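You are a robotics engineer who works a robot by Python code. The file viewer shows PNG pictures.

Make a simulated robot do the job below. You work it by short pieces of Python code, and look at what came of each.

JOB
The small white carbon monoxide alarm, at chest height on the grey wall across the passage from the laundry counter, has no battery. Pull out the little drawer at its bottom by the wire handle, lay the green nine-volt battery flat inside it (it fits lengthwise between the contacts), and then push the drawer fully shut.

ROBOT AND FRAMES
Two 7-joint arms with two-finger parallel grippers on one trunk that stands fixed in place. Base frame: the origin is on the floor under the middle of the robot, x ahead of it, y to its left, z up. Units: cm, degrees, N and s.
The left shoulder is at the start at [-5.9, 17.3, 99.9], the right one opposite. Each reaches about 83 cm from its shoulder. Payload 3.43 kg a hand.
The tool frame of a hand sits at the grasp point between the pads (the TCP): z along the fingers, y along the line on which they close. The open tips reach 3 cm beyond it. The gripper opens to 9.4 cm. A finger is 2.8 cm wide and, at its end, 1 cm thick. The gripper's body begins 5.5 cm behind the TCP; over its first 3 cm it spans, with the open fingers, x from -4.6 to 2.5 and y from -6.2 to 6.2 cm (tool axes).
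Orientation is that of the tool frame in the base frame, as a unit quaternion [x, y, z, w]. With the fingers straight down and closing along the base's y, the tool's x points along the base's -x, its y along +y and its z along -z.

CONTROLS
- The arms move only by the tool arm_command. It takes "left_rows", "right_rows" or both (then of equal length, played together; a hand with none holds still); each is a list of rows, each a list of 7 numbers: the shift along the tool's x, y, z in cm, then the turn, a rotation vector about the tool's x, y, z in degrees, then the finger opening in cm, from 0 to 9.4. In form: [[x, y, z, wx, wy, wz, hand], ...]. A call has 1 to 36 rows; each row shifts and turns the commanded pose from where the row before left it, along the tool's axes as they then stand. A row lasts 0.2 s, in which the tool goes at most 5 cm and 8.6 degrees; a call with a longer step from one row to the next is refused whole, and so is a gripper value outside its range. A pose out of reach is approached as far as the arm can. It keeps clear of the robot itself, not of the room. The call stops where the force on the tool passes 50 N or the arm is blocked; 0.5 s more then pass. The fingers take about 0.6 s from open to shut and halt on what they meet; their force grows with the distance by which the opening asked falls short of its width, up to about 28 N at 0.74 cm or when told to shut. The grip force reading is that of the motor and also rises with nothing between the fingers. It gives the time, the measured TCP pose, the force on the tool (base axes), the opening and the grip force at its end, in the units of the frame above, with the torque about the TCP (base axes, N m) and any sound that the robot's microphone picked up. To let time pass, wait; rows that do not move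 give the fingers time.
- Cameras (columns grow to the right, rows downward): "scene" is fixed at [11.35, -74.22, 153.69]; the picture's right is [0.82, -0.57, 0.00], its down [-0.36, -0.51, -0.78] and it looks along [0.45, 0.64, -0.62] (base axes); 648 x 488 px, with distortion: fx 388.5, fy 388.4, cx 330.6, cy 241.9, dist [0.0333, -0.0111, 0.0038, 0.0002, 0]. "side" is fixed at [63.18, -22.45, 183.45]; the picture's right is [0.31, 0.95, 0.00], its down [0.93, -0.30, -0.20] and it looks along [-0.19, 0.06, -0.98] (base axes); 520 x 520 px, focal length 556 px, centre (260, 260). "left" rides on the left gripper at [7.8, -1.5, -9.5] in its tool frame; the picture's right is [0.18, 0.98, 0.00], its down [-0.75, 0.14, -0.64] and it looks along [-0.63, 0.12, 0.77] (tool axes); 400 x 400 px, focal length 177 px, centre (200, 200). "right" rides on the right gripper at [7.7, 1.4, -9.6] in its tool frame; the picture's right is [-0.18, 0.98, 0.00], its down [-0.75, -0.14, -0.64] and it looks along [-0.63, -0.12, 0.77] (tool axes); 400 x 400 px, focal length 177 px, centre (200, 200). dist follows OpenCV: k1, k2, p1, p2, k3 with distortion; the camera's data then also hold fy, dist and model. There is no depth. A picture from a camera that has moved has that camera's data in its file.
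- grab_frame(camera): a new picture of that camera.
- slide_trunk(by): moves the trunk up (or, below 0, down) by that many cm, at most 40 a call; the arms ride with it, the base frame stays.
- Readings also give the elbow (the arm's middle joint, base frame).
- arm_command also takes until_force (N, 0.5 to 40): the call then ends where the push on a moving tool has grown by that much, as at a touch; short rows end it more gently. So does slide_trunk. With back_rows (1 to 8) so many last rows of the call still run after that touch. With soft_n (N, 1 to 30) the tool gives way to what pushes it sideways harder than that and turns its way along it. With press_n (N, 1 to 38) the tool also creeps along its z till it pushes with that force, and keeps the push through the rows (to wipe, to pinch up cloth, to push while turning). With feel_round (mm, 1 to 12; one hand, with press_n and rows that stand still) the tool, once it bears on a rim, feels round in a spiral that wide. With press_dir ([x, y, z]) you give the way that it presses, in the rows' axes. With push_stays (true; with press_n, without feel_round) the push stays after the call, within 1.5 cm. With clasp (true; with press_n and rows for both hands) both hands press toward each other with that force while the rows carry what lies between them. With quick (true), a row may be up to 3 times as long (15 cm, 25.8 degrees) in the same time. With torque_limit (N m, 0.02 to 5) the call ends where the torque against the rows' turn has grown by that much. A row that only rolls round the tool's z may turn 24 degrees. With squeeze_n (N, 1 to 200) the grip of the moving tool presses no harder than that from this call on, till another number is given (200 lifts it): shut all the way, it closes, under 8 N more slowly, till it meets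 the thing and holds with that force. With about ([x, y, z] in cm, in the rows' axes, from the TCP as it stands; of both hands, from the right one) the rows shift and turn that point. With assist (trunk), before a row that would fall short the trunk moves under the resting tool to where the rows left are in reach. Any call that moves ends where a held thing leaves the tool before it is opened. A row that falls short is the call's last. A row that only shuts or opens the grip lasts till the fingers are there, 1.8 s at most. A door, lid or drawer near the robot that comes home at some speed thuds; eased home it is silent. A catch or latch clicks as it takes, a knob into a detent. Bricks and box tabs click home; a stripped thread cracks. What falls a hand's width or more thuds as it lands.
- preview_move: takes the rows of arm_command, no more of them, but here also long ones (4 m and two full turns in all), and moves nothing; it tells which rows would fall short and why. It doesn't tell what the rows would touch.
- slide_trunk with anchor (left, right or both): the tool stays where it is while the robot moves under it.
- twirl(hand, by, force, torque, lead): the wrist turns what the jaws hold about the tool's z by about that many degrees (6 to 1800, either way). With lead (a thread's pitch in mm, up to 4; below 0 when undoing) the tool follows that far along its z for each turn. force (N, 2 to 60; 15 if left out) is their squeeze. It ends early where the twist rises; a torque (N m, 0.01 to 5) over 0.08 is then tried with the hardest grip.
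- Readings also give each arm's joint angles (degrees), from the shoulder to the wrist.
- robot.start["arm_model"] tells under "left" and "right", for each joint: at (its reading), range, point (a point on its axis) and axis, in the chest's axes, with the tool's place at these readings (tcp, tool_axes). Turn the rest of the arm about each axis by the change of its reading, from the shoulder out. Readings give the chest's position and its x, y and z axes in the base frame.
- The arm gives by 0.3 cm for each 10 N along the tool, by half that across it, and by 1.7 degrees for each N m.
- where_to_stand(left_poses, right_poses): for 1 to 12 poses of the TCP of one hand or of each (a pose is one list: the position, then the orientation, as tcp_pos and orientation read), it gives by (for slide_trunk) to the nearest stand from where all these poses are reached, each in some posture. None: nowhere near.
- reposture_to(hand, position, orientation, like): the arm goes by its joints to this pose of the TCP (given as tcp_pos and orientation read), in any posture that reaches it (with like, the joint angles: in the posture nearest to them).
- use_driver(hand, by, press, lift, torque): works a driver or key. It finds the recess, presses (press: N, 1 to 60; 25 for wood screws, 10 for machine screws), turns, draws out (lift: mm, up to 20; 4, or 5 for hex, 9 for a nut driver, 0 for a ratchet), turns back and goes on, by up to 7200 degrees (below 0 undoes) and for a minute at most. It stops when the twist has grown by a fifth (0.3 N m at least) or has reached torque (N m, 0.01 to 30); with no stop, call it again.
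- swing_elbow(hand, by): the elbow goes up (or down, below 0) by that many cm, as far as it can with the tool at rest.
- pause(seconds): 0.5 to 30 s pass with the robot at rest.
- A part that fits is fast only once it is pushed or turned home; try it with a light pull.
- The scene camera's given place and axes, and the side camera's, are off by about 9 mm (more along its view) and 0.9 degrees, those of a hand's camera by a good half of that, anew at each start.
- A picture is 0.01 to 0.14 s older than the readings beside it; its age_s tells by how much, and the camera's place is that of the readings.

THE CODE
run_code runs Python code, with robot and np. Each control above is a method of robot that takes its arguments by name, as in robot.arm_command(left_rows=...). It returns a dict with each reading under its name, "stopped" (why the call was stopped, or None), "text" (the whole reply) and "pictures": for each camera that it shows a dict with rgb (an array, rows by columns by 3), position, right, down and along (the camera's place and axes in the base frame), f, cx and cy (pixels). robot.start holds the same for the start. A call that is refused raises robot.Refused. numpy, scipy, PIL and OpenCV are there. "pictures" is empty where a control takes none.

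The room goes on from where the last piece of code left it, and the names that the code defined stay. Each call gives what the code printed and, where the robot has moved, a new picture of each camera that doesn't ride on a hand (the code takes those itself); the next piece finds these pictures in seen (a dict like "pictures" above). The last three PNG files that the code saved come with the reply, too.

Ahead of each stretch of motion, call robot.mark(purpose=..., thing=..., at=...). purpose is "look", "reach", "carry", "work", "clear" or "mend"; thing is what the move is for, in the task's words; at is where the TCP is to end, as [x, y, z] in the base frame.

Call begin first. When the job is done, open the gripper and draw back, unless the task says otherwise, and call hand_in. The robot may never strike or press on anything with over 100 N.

Request:
begin()

```text
The code runs in /workdir/runs/start0.
t: 0.0
left_tcp_pos: [29.76, -1.26, 122.82]
left_orientation: [0.0, 1.0, -0.001, 0.0]
left_ft_force: [0.1, -0.7, -0.1]
left_torque: [-0.02, 0.03, 0.03]
left_gripper_width: 9.38
left_finger_force: 0.1
left_joint angles: [-62.0, 25.9, -23.4, 50.2, -11.6, 111.8, 34.9]
left_elbow: [7.85, 13.37, 129.2]
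right_tcp_pos: [27.7, -23.61, 122.85]
right_orientation: [0.001, 1.0, 0.0, 0.0]
right_ft_force: [0.1, -0.2, 0.1]
right_torque: [0.01, 0.0, 0.0]
right_gripper_width: 9.42
right_finger_force: 0.1
right_joint angles: [-6.3, -1.4, 14.7, 68.5, -22.8, 110.3, 11.0]
right_elbow: [0.83, -27.2, 129.79]
trunk travel left (down, up): [-27.6, 6.0]
chest position: [-8.95, -0.05, 100.3]
chest axes: [[0.9892, -0.0004, -0.1465], [0.0004, 1.0, 0.0], [0.1465, -0.0001, 0.9892]]
at 0 s; pictures: scene, side
```

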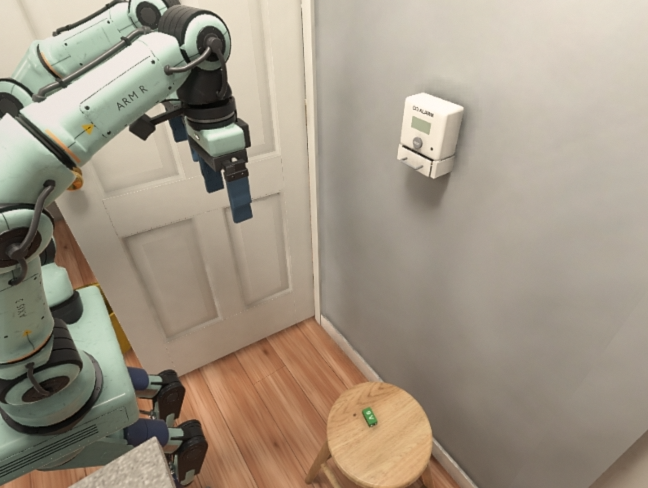

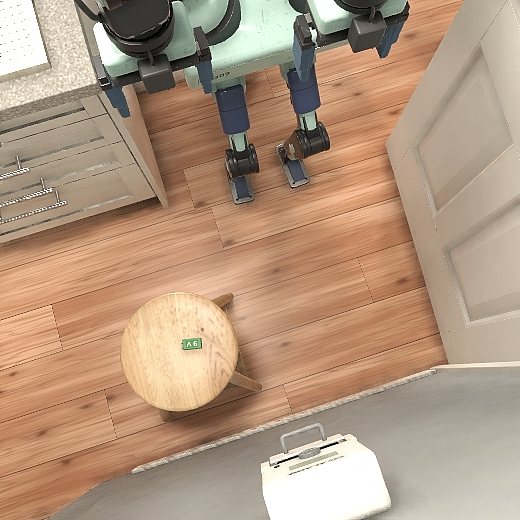

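```python
from PIL import Image
import cv2, json
s=robot.start
print(s.keys())
print(s['arm_model'])
for k,p in s['pictures'].items():
    print(k,{a:b for a,b in p.items() if a!='rgb'})
def crop(p,box,sc,name):
    im=Image.fromarray(p['rgb']).crop(box)
    im=im.resize((im.width*sc,im.height*sc),Image.BICUBIC); im.save(name)
P=s['pictures']
crop(P['scene'],(380,80,480,190),9,'a.png')
crop(P['side'],(250,405,400,520),7,'b.png')
crop(P['side'],(160,320,220,370),14,'c.png')
```

```text
dict_keys(['stopped', 'text', 't', 'left_tcp_pos', 'left_orientation', 'left_ft_force', 'left_torque', 'left_gripper_width', 'left_finger_force', 'left_joint angles', 'left_elbow', 'right_tcp_pos', 'right_orientation', 'right_ft_force', 'right_torque', 'right_gripper_width', 'right_finger_force', 'right_joint angles', 'right_elbow', 'trunk travel left (down, up)', 'chest position', 'chest axes', 'pictures', 'arm_model'])
{'left': {'at': [-61.98, 25.88, -23.37, 50.15, -11.56, 111.82, 34.93], 'range': [[-129.0, 129.0], [-84.0, 118.0], [-147.0, 147.0], [2.0, 147.0], [-164.0, 164.0], [-115.0, 115.0], [-172.0, 172.0]], 'point': [[3.0, 11.92, -14.85], [3.0, 17.34, 0.0], [4.98, 16.83, 9.45], [12.23, 13.32, 30.83], [17.76, 9.59, 38.5], [31.89, -1.16, 48.22], [32.92, -1.16, 41.29]], 'axis': [[0.0, 0.3429, 0.9394], [0.8828, 0.4413, -0.1611], [-0.205, 0.0535, -0.9773], [0.6427, 0.7604, -0.0932], [-0.6981, 0.5312, -0.4801], [0.5664, 0.8199, 0.0834], [-0.147, 0.0009, 0.9891]], 'slides': [False, False, False, False, False, False, False], 'tcp': [34.9, -1.18, 27.94], 'tool_axes': [[-0.9891, -0.0001, -0.147], [0.0001, 1.0, -0.0009], [0.147, -0.0009, -0.9891]]}, 'right': {'at': [-6.25, -1.36, 14.66, 68.48, -22.8, 110.28, 10.98], 'range': [[-129.0, 129.0], [-84.0, 118.0], [-147.0, 147.0], [2.0, 147.0], [-164.0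, 164.0], [-115.0, 115.0], [-172.0, 172.0]], 'point': [[3.0, -11.92, -14.85], [3.0, -17.34, 0.0], [2.77, -20.68, 9.08], [5.55, -27.31, 30.76], [12.45, -27.18, 38.22], [29.86, -23.58, 47.9], [30.89, -23.58, 40.97]], 'axis': [[0.0, 0.3429, -0.9394], [-0.1089, 0.9338, 0.3409], [-0.0236, -0.3452, 0.9382], [-0.357, 0.8795, 0.3147], [0.8601, 0.178, 0.4781], [-0.1878, 0.9818, -0.0278], [0.1467, 0.0001, -0.9892]], 'slides': [False, False, False, False, False, False, False], 'tcp': [32.87, -23.58, 27.62], 'tool_axes': [[-0.9892, 0.0007, -0.1467], [0.0006, 1.0, 0.0002], [0.1467, 0.0001, -0.9892]]}}
scene {'position': array([ 11.35, -74.22, 153.69]), 'right': array([ 0.8195, -0.5731,  0.    ]), 'down': array([-0.3555, -0.5083, -0.7844]), 'along': array([ 0.4495,  0.6428, -0.6202]), 'f': 388.5, 'cx': 330.6, 'cy': 241.9, 'fy': 388.4, 'dist': array([ 0.0333, -0.0111,  0.0038,  0.0002,  0.    ]), 'model': 'radial', 'age_s': 0.097}
right {'position': array([ 19.98, -22.  , 132.43]), 'right': array([ 1.858e-01,  9.826e-01, -6.000e-04]), 'down': array([ 0.7529, -0.142 ,  0.6425]), 'along': array([ 0.6313, -0.1198, -0.7662]), 'f': 176.8, 'cx': 200.0, 'cy': 200.0, 'age_s': 0.039}
left {'position': array([ 21.89,  -2.62, 132.38]), 'right': array([-0.1838,  0.983 , -0.0013]), 'down': array([0.7535, 0.1418, 0.6419]), 'along': array([ 0.6312,  0.117 , -0.7667]), 'f': 176.8, 'cx': 200.0, 'cy': 200.0, 'age_s': 0.021}
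side {'position': array([ 63.18, -22.45, 183.45]), 'right': array([0.3071, 0.9517, 0.    ]), 'down': array([ 0.9326, -0.301 , -0.199 ]), 'along': array([-0.1894,  0.0611, -0.98  ]), 'f': 556.4, 'cx': 260.0, 'cy': 260.0, 'age_s': 0.096}
at 0 s; pictures: a.png, b.png, c.png
```

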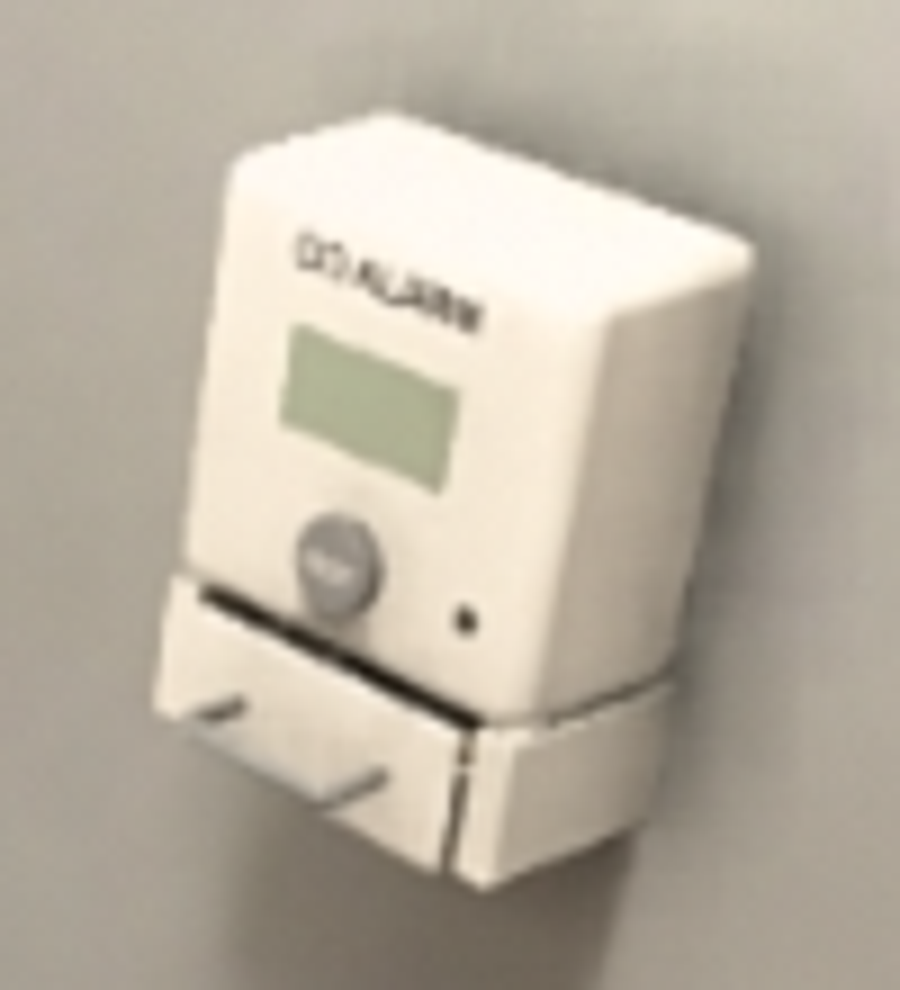

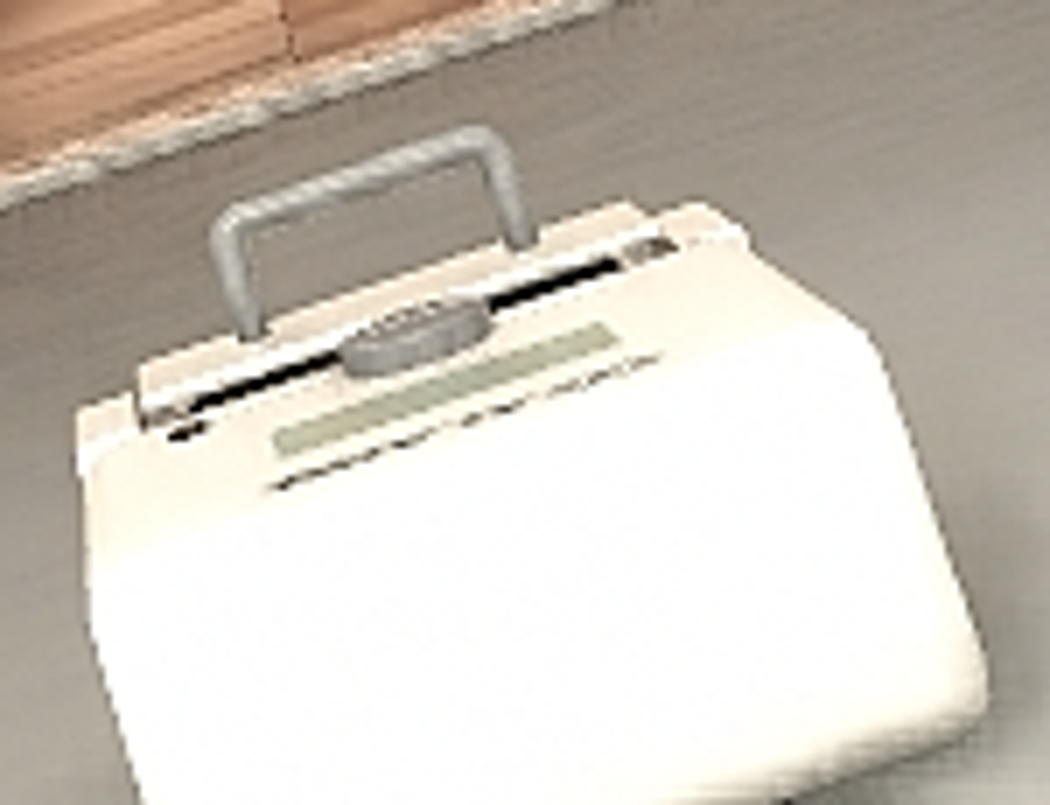

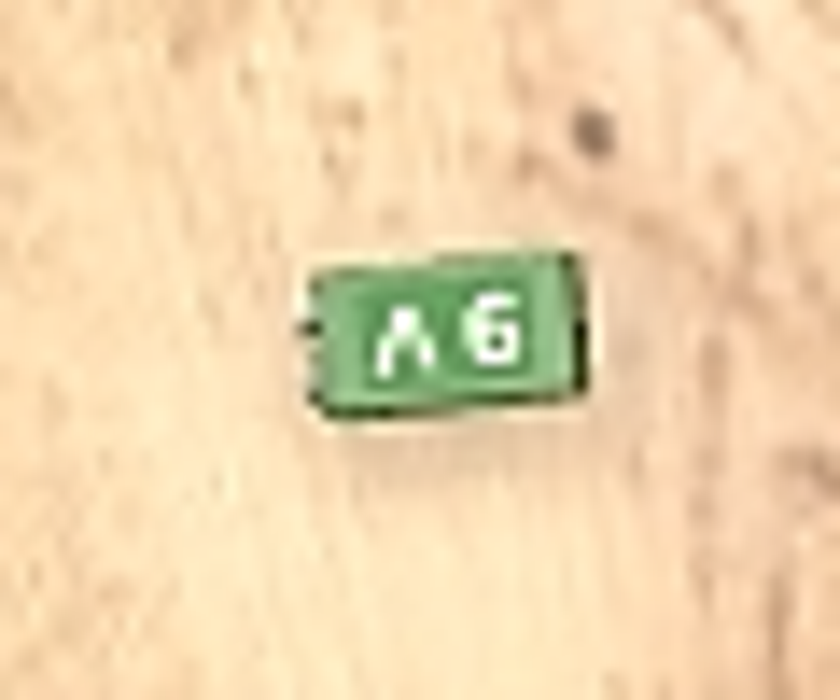

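```python
from scipy.spatial.transform import Rotation as R, Slerp
def ray(p,u,v):
    x=(u-p['cx'])/p['f']; y=(v-p['cy'])/p.get('fy',p['f'])
    if 'dist' in p:
        K=np.array([[p['f'],0,p['cx']],[0,p['fy'],p['cy']],[0,0,1]])
        x,y=cv2.undistortPoints(np.array([[[u,v]]],float),K,np.array(p['dist']))[0,0]
    d=np.array(p['along'])+x*np.array(p['right'])+y*np.array(p['down'])
    return np.array(p['position'],float),d/np.linalg.norm(d)
def tri(*rs):
    A=np.zeros((3,3));b=np.zeros(3)
    for o,d in rs:
        M=np.eye(3)-np.outer(d,d);A+=M;b+=M@o
    X=np.linalg.solve(A,b)
    return X.round(2),[round(float(np.linalg.norm(np.cross(X-o,d))),2) for o,d in rs]
def proj(p,X):
    d=np.array(X,float)-p['position']
    x=d@p['right']/(d@p['along']);y=d@p['down']/(d@p['along'])
    if 'dist' in p:
        k1,k2,p1,p2,k3=p['dist'];r2=x*x+y*y;c=1+k1*r2+k2*r2*r2
        x,y=x*c+2*p1*x*y+p2*(r2+2*x*x),y*c+p1*(r2+2*y*y)+2*p2*x*y
    return np.array([p['cx']+p['f']*x,p['cy']+p.get('fy',p['f'])*y])
def onz(r,z,ax=2):
    o,d=r;return (o+d*(z-o[ax])/d[ax]).round(2)
sc=lambda x,y:ray(P['scene'],380+x/9,80+y/9)
sd=lambda x,y:ray(P['side'],250+x/7,405+y/7)
print('handle root R',tri(sc(385,775),sd(255,335)))
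print('handle root L',tri(sc(241,706),sd(522,243)))
print('handle corner R',tri(sc(325,805),sd(225,220)))
print('handle corner L',tri(sc(185,735),sd(487,133)))
print('button',tri(sc(332,568),sd(412,318)))
print('led',tri(sc(465,620),sd(187,432)))
print('disp',tri(sc(370,408),sd(447,388)))
print('drawer bottom R',tri(sc(440,875),sd(137,363)))
print('drawer bottom L',tri(sc(160,718),sd(628,200)))
print('batt',tri(ray(P['scene'],369.5,416),ray(P['side'],160+445/14,320+335/14)))
print('knot',tri(ray(P['scene'],354.5,414.5),ray(P['side'],160+592/14,320+132/14)))
for uv in [(140,471),(300,415),(430,372)]: print(onz(ray(P['side'],*uv),0))
crop(P['right'],(0,0,400,400),2,'a.png')
crop(P['left'],(0,0,400,400),2,'b.png')
crop(P['scene'],(320,375,440,488),8,'c.png')
```

```text
handle root R (array([ 72.93, -22.15, 113.47]), [0.23, 0.23])
handle root L (array([ 72.88, -17.26, 113.35]), [0.29, 0.29])
handle corner R (array([ 71.02, -22.06, 113.18]), [0.21, 0.21])
handle corner L (array([ 71.01, -17.22, 113.06]), [0.27, 0.27])
button (array([ 72.78, -19.66, 118.  ]), [0.26, 0.26])
led (array([ 73.29, -23.59, 118.01]), [0.32, 0.32])
disp (array([ 73.31, -19.63, 121.86]), [0.27, 0.27])
drawer bottom R (array([ 73.01, -24.28, 111.63]), [0.21, 0.21])
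drawer bottom L (array([ 72.75, -14.97, 112.11]), [0.55, 0.55])
batt (array([ 51.58, -35.65,  49.78]), [0.23, 0.23])
knot (array([ 48.94, -32.41,  48.41]), [0.2, 0.2])
[ 80.22 -67.35   0.  ]
[ 79.56 -14.36   0.  ]
[79.75 29.94  0.  ]
at 0 s; pictures: a.png, b.png, c.png
```

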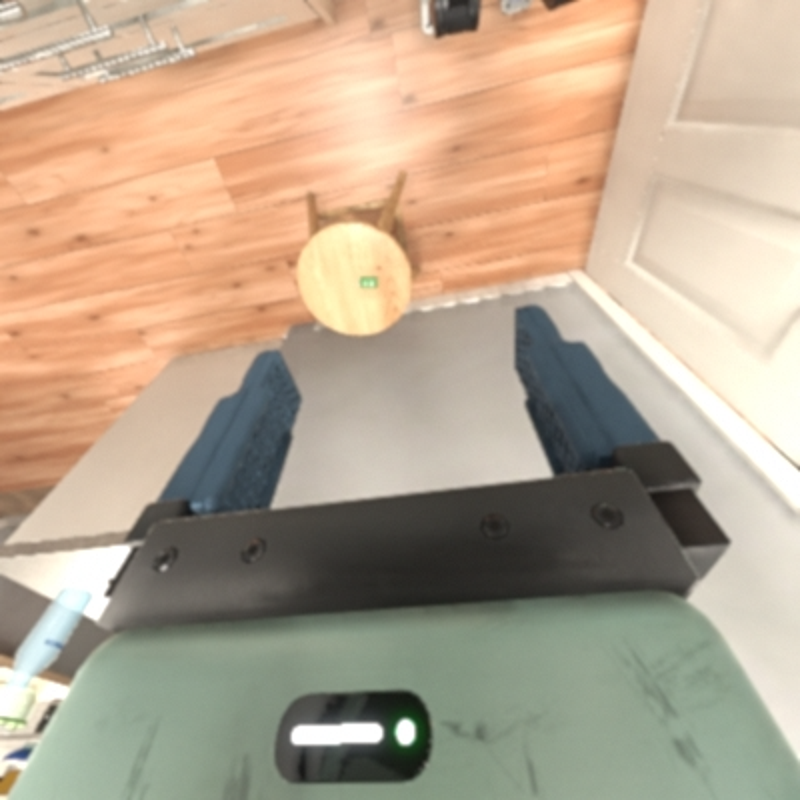

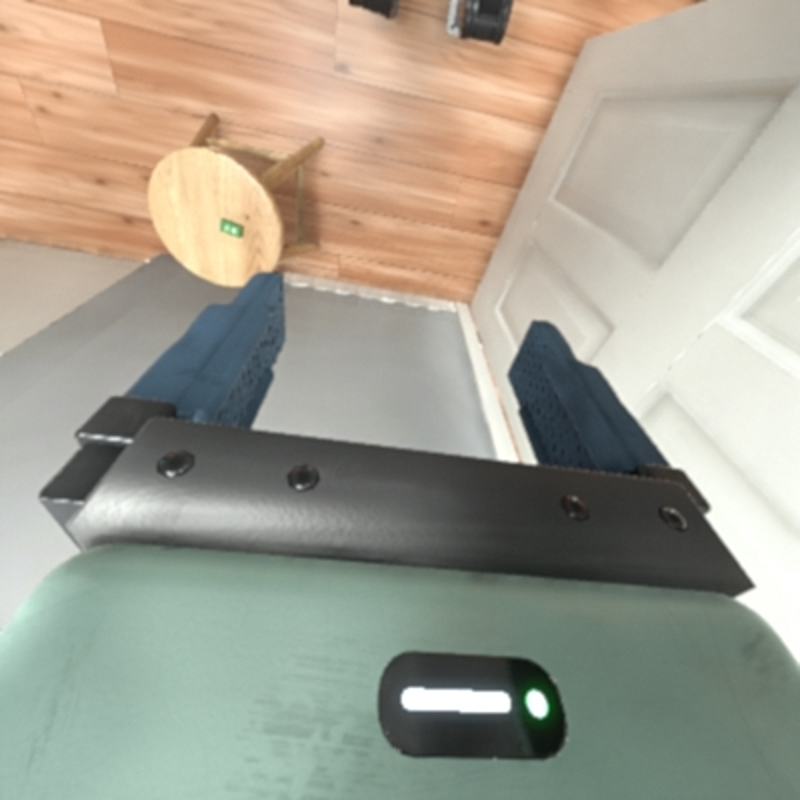

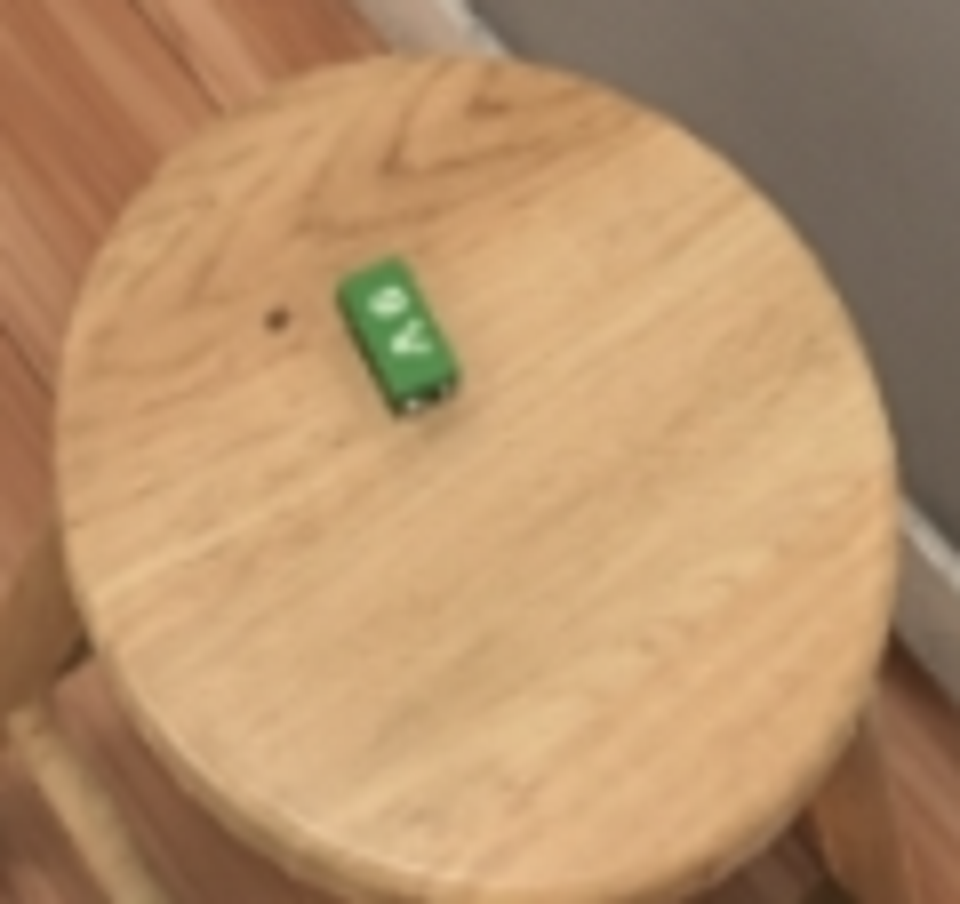

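```python
def ori(tilt,roll=0,yaw=0):
    # tilt 0: fingers down; 90: fingers along +x
    base=R.from_quat([0,1,0,0])
    return R.from_euler('z',yaw,degrees=True)*R.from_euler('y',-tilt,degrees=True)*base*R.from_euler('z',roll,degrees=True)
def pose(p,r): return [float(a) for a in p]+[float(a) for a in r.as_quat()]
print(ori(90).as_matrix().round(2))
def wts(p,r,h='right'):
    try:
        o=robot.where_to_stand(**{h+'_poses':[pose(p,r)]}); return o['text']
    except robot.Refused as e: return str(e)
for roll in (0,90,-90,180):
    print('handle',roll,wts([69.4,-19.6,113.1],ori(90,roll)))
for t in (20,30,40,45,50,60):
  for roll in (0,180):
    r=ori(t,roll); z=r.as_matrix()[:,2]
    print('place',t,roll,wts(np.array([70.5,-19.6,113.5])-2.3*z,r))
    r=ori(t,roll,-14); z=r.as_matrix()[:,2]
    print('  pick',t,roll,wts(np.array([51.6,-35.6,49.3])-2.3*z,r))
```

```text
[[-0.  0.  1.]
 [ 0.  1.  0.]
 [-1.  0. -0.]]
handle 0 by: 0.0
handle 90 by: 0.0
handle -90 by: 0.0
handle 180 by: 0.0
place 20 0 by: None
  pick 20 0 by: -20.0
place 20 180 by: None
  pick 20 180 by: -20.0
place 30 0 by: None
  pick 30 0 by: -20.0
place 30 180 by: None
  pick 30 180 by: -20.0
place 40 0 by: None
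  pick 40 0 by: -20.0
place 40 180 by: None
  pick 40 180 by: -20.0
place 45 0 by: None
  pick 45 0 by: -20.0
place 45 180 by: None
  pick 45 180 by: -20.0
place 50 0 by: None
  pick 50 0 by: -20.0
place 50 180 by: None
  pick 50 180 by: -20.0
place 60 0 by: None
  pick 60 0 by: -20.0
place 60 180 by: None
  pick 60 180 by: -20.0
at 0 s; pictures: scene, side
```

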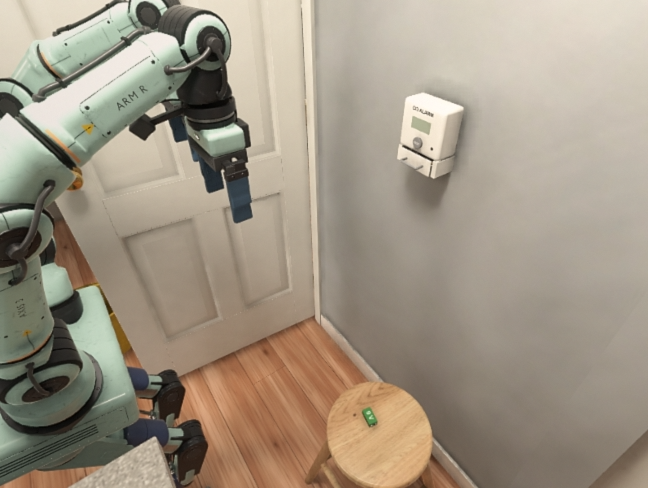

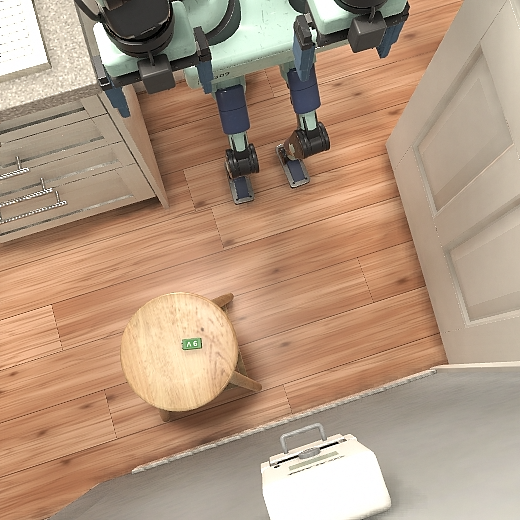

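```python
from scipy.optimize import least_squares
AM=s['arm_model']
def fk(q,h='right',st=None,full=False):
    st=st or cur
    m=AM[h];T=np.eye(4);pts=[]
    for i in range(7):
        p=np.array(m['point'][i]);a=np.array(m['axis'][i])
        pts.append(T[:3,:3]@p+T[:3,3])
        Rm=R.from_rotvec(a/np.linalg.norm(a)*np.radians(q[i]-m['at'][i])).as_matrix()
        Ti=np.eye(4);Ti[:3,:3]=Rm;Ti[:3,3]=p-Rm@p;T=T@Ti
    C=np.array(st['chest axes']).T;c=np.array(st['chest position'])
    p=C@(T[:3,:3]@np.array(m['tcp'])+T[:3,3])+c
    Rt=C@T[:3,:3]@np.array(m['tool_axes']).T
    if full: return p,R.from_matrix(Rt),np.array([C@x+c for x in pts])
    return p,R.from_matrix(Rt)
cur=s
p,r,pts=fk(s['right_joint angles'],full=True);print(p,r.as_quat());print(pts.round(1))
print(np.linalg.norm(pts[3]-pts[1]),np.linalg.norm(pts[5]-pts[3]),np.linalg.norm(p-pts[5]))
for t in (30,40,45,50,55,60,65,70,75,80):
    out=[]
    for x in (64,65,66,67,68,69,70,71):
        r=ori(t,0); z=r.as_matrix()[:,2]
        out.append(wts(np.array([x,-19.6,113.5])-2.3*z,r)[4:])
    print(t,out)
```

```text
[ 27.57242257 -23.60937881 122.83622635] [3.70192346e-05 9.99999926e-01 9.58203712e-05 3.70143995e-04]
[[ -8.2 -12.   85.2]
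 [ -6.  -17.4  99.9]
 [ -4.9 -20.7 108.9]
 [  1.  -27.4 129.9]
 [  8.9 -27.2 136.3]
 [ 27.6 -23.6 143.3]
 [ 27.6 -23.6 136.3]]
32.43588347375577 29.977390196372784 20.501942093233804
30 ['None', 'None', 'None', 'None', 'None', 'None', 'None', 'None']
40 ['None', 'None', 'None', 'None', 'None', 'None', 'None', 'None']
45 ['None', 'None', 'None', 'None', 'None', 'None', 'None', 'None']
50 ['None', 'None', 'None', 'None', 'None', 'None', 'None', 'None']
55 ['0.0', '0.0', 'None', 'None', 'None', 'None', 'None', 'None']
60 ['0.0', '0.0', '0.0', '0.0', 'None', 'None', 'None', 'None']
65 ['0.0', '0.0', '0.0', '0.0', '0.0', '0.0', 'None', 'None']
70 ['0.0', '0.0', '0.0', '0.0', '0.0', '0.0', '0.0', 'None']
75 ['0.0', '0.0', '0.0', '0.0', '0.0', '0.0', '0.0', '0.0']
80 ['0.0', '0.0', '0.0', '0.0', '0.0', '0.0', '0.0', '0.0']
at 0 s; pictures: scene, side
```

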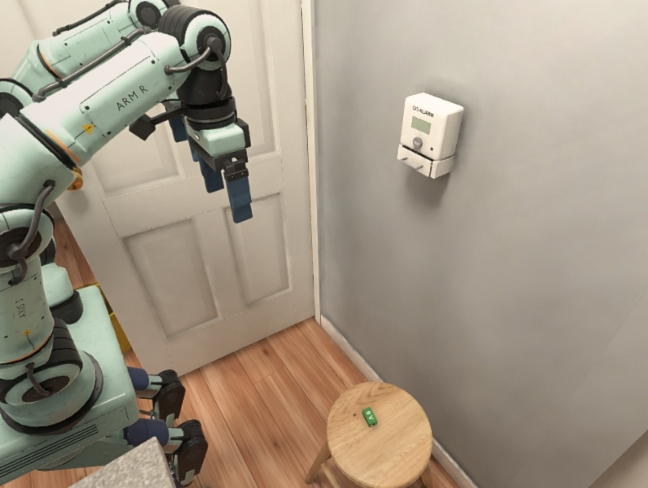

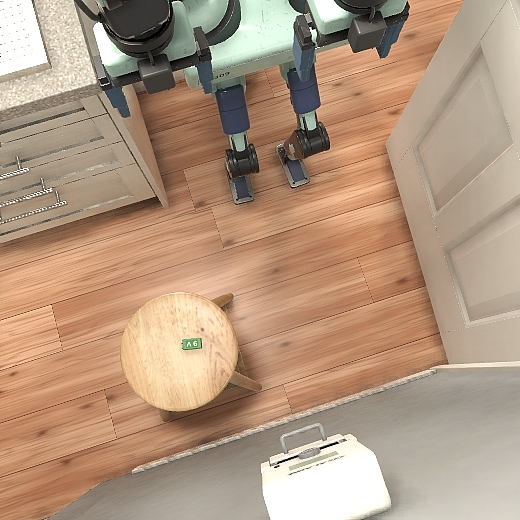

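```python
def getpose(st=None,h='right'):
    st=st or cur
    return np.array(st[h+'_tcp_pos'],float),R.from_quat(st[h+'_orientation'])
def rows_from(p0,r0,wps):
    rows=[]
    for p,r,g in wps:
        p=np.array(p,float)
        rows.append([*map(float,r0.inv().apply(p-p0)),*map(float,(r0.inv()*r).as_rotvec(degrees=True)),float(g)])
        p0,r0=p,r
    return rows
p0,r0=getpose()
for t,x in ((45,68),(50,68),(55,68),(60,68),(60,70),(50,66)):
    r=ori(t,0); z=r.as_matrix()[:,2]
    o=robot.preview_move(right_rows=rows_from(p0,r0,[(np.array([x,-19.6,113.5])-2.3*z,r,6)]))
    print(t,x,o['text'])
for z in (48,55,60,62,65,70,130,140,150,155,160):
    print(z,wts([51,-35,z],ori(60 if z<100 else 90)))
```

```text
45 68 right hand would fall short: row 1 (row 1: the arm is stretched; short by 7.3 cm and 9.0 degrees; the last pose is in reach with the trunk moved by 5.0 cm; with assist the robot looks for a place from which the rows are in reach)
50 68 right hand would fall short: row 1 (row 1: the arm is stretched; short by 1.7 cm and 2.0 degrees; the last pose is in reach with the trunk moved by 5.0 cm; with assist the robot looks for a place from which the rows are in reach)
55 68 every row is in reach
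60 68 every row is in reach
60 70 every row is in reach
50 66 every row is in reach
48 by: -20.0
55 by: -20.0
60 by: -10.0
62 by: -10.0
65 by: 0.0
70 by: 0.0
130 by: 0.0
140 by: 0.0
150 by: None
155 by: None
160 by: None
at 0 s; pictures: scene, side
```

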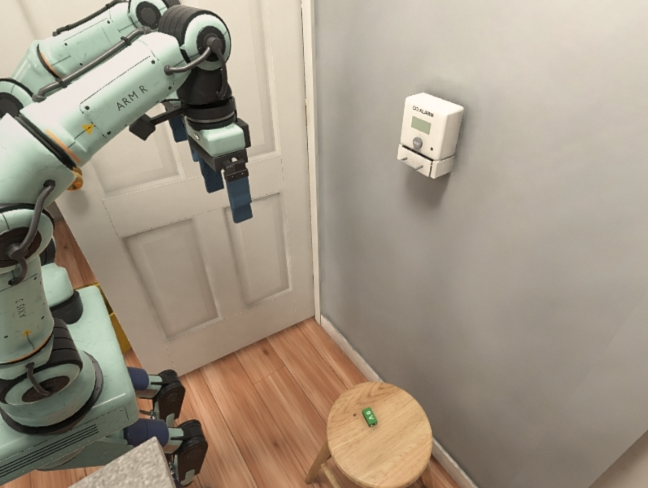

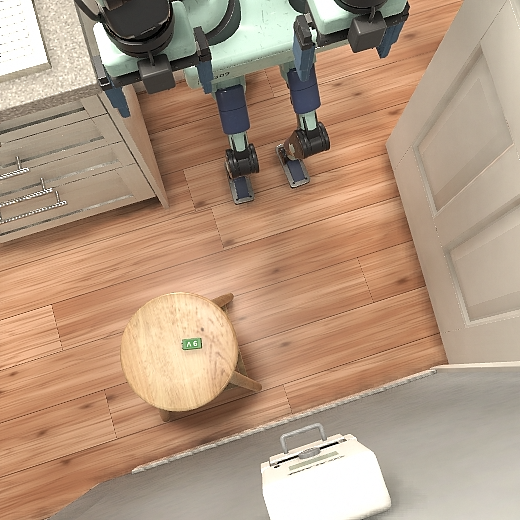

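```python
import re,time
t0=time.time()
for t in (35,40,45,50,55):
    out=[]
    for x in (66,67,68,69,70,71):
        r=ori(t,0); z=r.as_matrix()[:,2]
        o=robot.preview_move(right_rows=rows_from(p0,r0,[(np.array([x,-19.6,113.5])-2.3*z,r,6)]))['text']
        out.append('ok' if 'every' in o else (re.findall(r'trunk moved by ([-\d.]+)',o) or ['no'])[0])
    print(t,out)
for roll in (0,90,-90):
    o=robot.preview_move(right_rows=rows_from(p0,r0,[([62,-19.6,113.1],ori(90,roll),4),([69.4,-19.6,113.1],ori(90,roll),4)]))
    print(roll,o)
print(time.time()-t0)
```

```text
35 ['5.0', 'no', 'no', 'no', 'no', 'no']
40 ['5.0', '5.0', '5.0', 'no', 'no', 'no']
45 ['5.0', '5.0', '5.0', '5.0', '5.0', '5.0']
50 ['ok', 'ok', '5.0', '5.0', '5.0', '5.0']
55 ['ok', 'ok', 'ok', 'ok', '5.0', '5.0']
0 {'stopped': None, 'text': 'every row is in reach', 'every row is in reach': '', 'pictures': {}}
90 {'stopped': None, 'text': 'every row is in reach', 'every row is in reach': '', 'pictures': {}}
-90 {'stopped': None, 'text': 'every row is in reach', 'every row is in reach': '', 'pictures': {}}
17.075478553771973
at 0 s; pictures: scene, side
```

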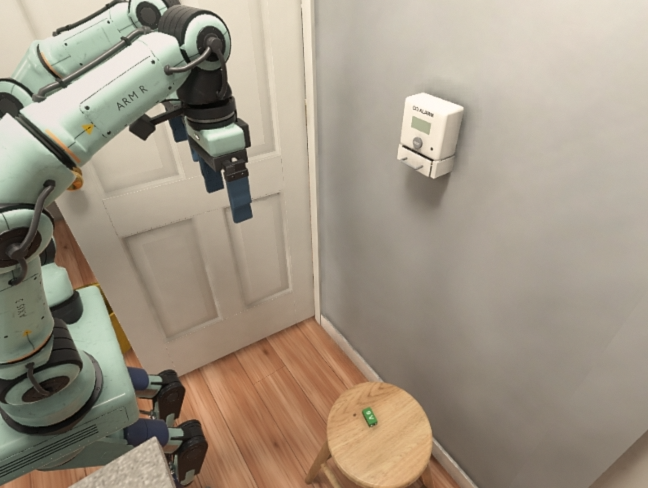

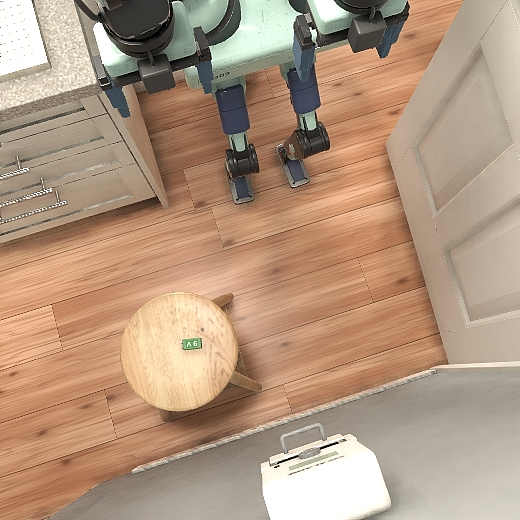

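```python
cmd={'p':p0.copy(),'r':r0,'g':9.4}
def ease(n):
    u=np.arange(1,n+1)/n
    return u*u*(3-2*u)
def line(p1,r1=None,g1=None,v=4.0,w=7.5,n=None,via=None,start=None):
    pa,ra,ga=start or (cmd['p'],cmd['r'],cmd['g'])
    p1=np.array(p1,float);r1=ra if r1 is None else r1;g1=ga if g1 is None else g1
    ang=np.degrees((ra.inv()*r1).magnitude())
    ctrl=[pa]+[np.array(x,float) for x in (via or [])]+[p1]
    def bez(u):
        c=list(ctrl)
        while len(c)>1: c=[a*(1-u)+b*u for a,b in zip(c[:-1],c[1:])]
        return c[0]
    us=np.linspace(0,1,201);pts=np.array([bez(u) for u in us]);L=np.r_[0,np.cumsum(np.linalg.norm(np.diff(pts,axis=0),axis=1))]
    n=n or max(2,int(np.ceil(1.5*max(L[-1]/v,ang/w))))
    sl=Slerp([0,1],R.concatenate([ra,r1]))
    return [(bez(np.interp(e*L[-1],L,us) if L[-1]>1e-6 else e),sl(min(e,1)),ga+(g1-ga)*e) for e in ease(n)]
def show(o):
    print('stopped:',o['stopped'])
    for k,v in o.items():
        if k not in('text','pictures','stopped','arm_model') and not k.startswith('left'): print(' ',k,v)
def run(wps,**kw):
    global cur
    rows=rows_from(cmd['p'],cmd['r'],wps)
    o=robot.arm_command(right_rows=rows,**kw);cur=o
    if o['stopped'] or 'soft_n' in kw or 'press_n' in kw: cmd['p'],cmd['r']=getpose(o)
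    else: cmd['p'],cmd['r']=np.array(wps[-1][0],float),wps[-1][1]
    cmd['g']=wps[-1][2]
    show(o);return o
def prev(wps): 
    t=robot.preview_move(right_rows=rows_from(cmd['p'],cmd['r'],wps))['text'];print(t);return 'every' in t
w=line([63.5,-19.6,113.1],ori(90,90),3.0,w=8.3)
print(len(w))
if prev(w):
    robot.mark(purpose='reach',thing='wire handle of the drawer',at=[63.5,-19.6,113.1])
    o=run(w)
    H1=robot.grab_frame(camera='right')['pictures']['right']
    crop(H1,(0,0,400,400),2,'a.png')
```

```text
22
every row is in reach
stopped: None
  t 5.0
  right_tcp_pos [63.5, -19.5, 113.05]
  right_orientation [0.498, 0.5, 0.501, 0.5]
  right_ft_force [0.0, -0.1, -1.1]
  right_torque [-0.04, 0.0, 0.03]
  right_gripper_width 2.99
  right_finger_force 0.0
  right_joint angles [32.6, 40.2, 62.4, 84.5, 20.0, -35.8, 15.1]
  right_elbow [16.85, -34.07, 115.73]
  right joints allow a turn about the tool's z of [250.0, -310.0]
  trunk travel left (down, up) [-27.6, 6.0]
  chest position [-8.94, -0.05, 100.3]
  chest axes [[0.9892, 0.0, -0.1466], [0.0, 1.0, 0.0], [0.1466, 0.0, 0.9892]]
at 5 s; pictures: scene, side, a.png
```

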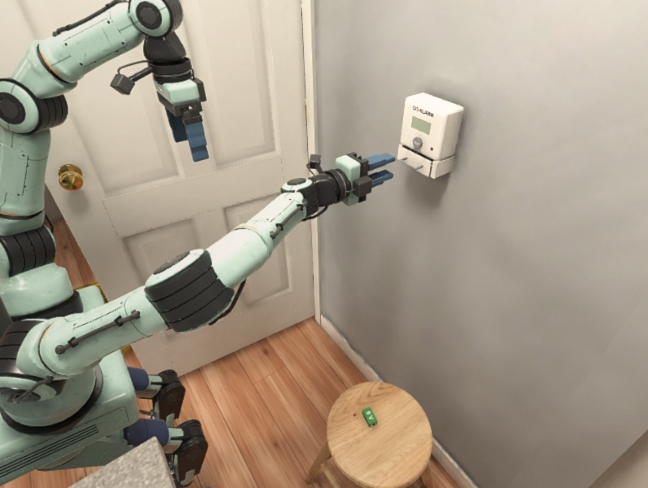

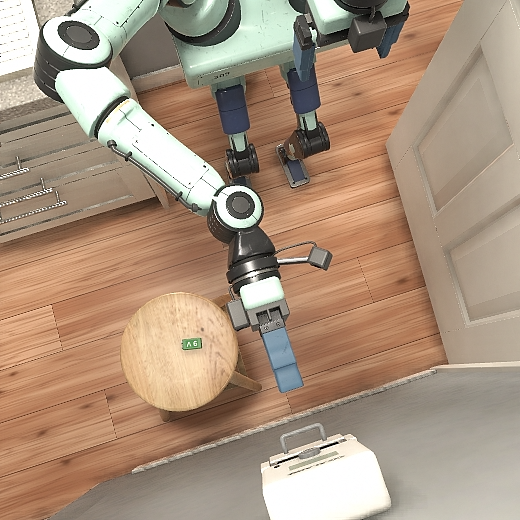

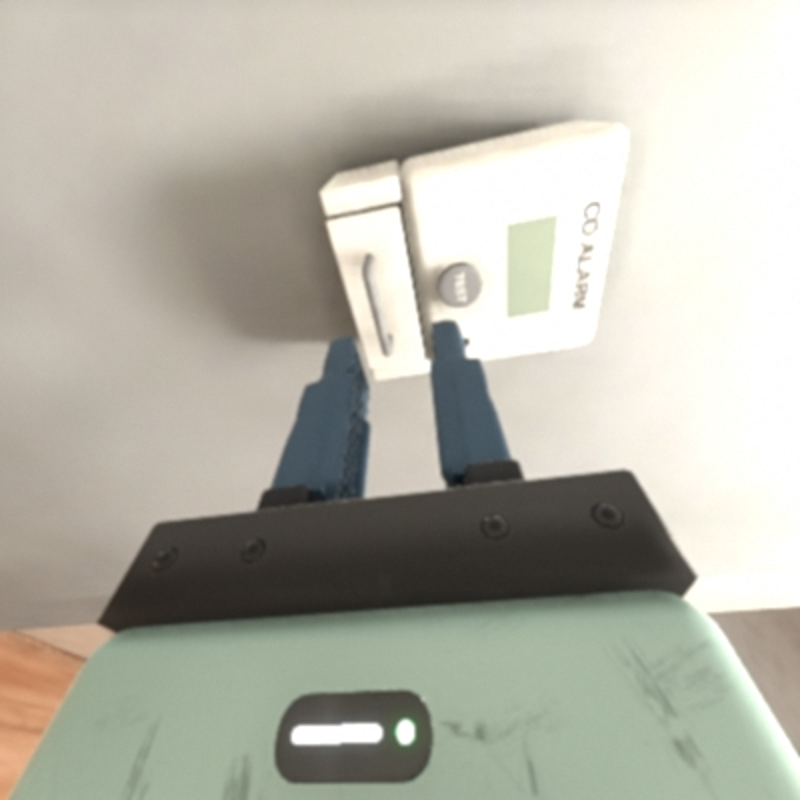

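```python
from PIL import ImageDraw
def avg(cam,n=6):
    ps=[robot.grab_frame(camera=cam)['pictures'][cam] for _ in range(n)]
    p=dict(ps[-1]);p['rgb']=np.mean([q['rgb'] for q in ps],0).round().astype(np.uint8);return p
def snap(): 
    d={c:avg(c,4) for c in('scene','side','right')};d['pose']=getpose();d['g']=cur['right_gripper_width'];return d
def tips(pr,g):
    p,r=pr
    return [p+r.apply([x,y,3]) for y in(-g/2-1,-g/2,g/2,g/2+1) for x in(-1.4,1.4)]
def cropm(p,box,k,name,pts=()):
    im=Image.fromarray(p['rgb']).crop(box);im=im.resize((im.width*k,im.height*k),Image.BICUBIC)
    d=ImageDraw.Draw(im)
    for X in pts:
        u,v=(proj(p,X)-box[:2])*k;d.ellipse([u-3,v-3,u+3,v+3],fill='red')
    im.save(name)
S1=snap()
T=tips(S1['pose'],S1['g'])
hp=[[72.93,-22.15,113.47],[72.88,-17.26,113.35],[71.02,-22.06,113.18],[71.01,-17.22,113.06],[72.78,-19.66,118]]
cropm(S1['scene'],(350,130,450,200),10,'a.png',T)
cropm(S1['side'],(250,350,360,470),8,'b.png',T)
cropm(S1['right'],(140,90,280,220),7,'c.png',T+hp)
```

```text
at 5 s; pictures: a.png, b.png, c.png
```

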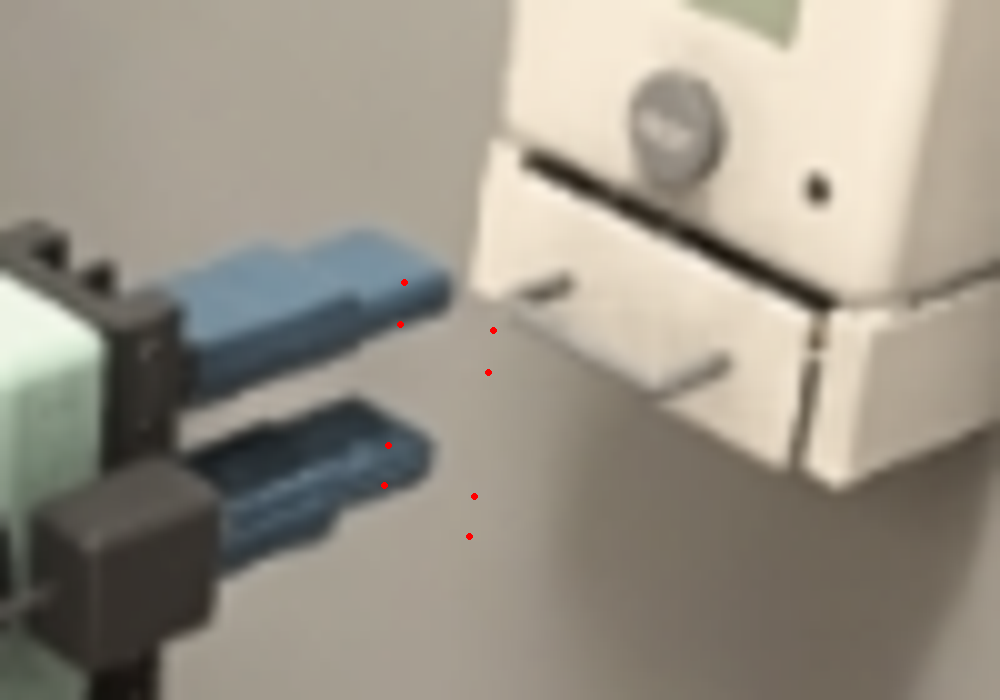

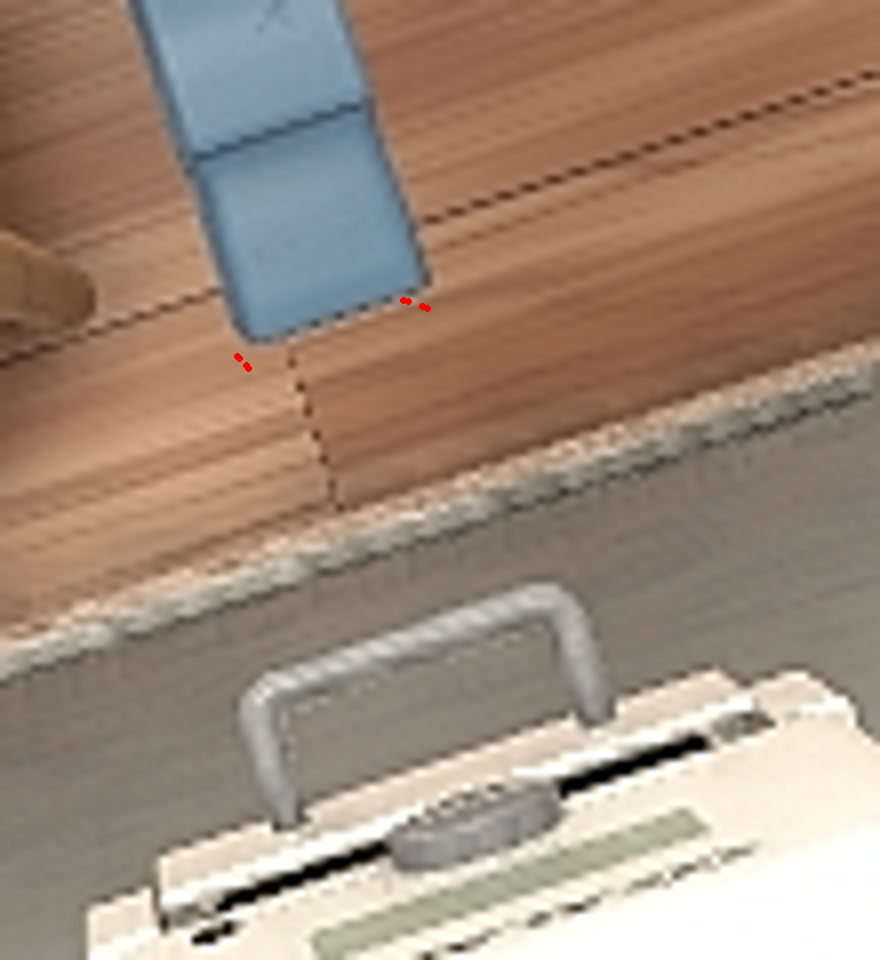

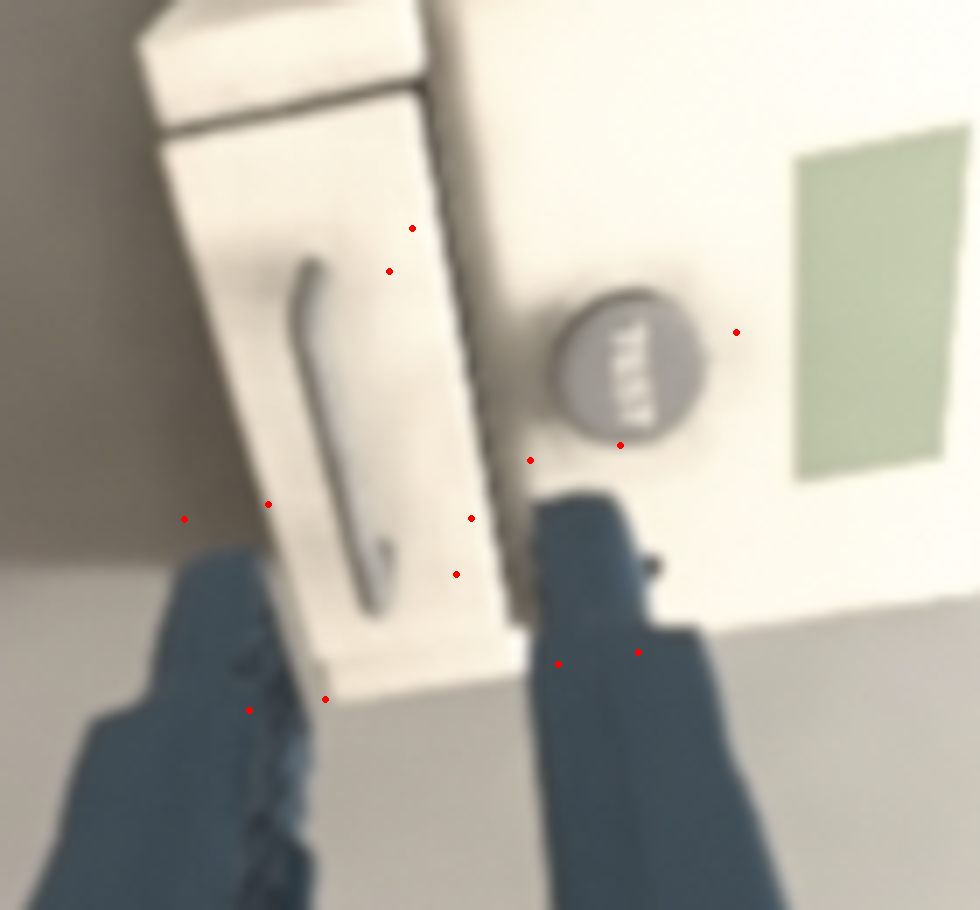

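```python
S0={c:P[c] for c in('scene','side','right','left')};S0['pose']=getpose(s);S0['g']=9.42
T0=tips(S0['pose'],9.42)+tips(getpose(s,'left'),9.38)
cropm(P['scene'],(190,160,270,235),10,'a.png',T0)
cropm(P['side'],(90,20,410,130),4,'b.png',T0)
cropm(S1['scene'],(155,100,225,175),10,'c.png',T0[8:])
```

```text
at 5 s; pictures: a.png, b.png, c.png
```

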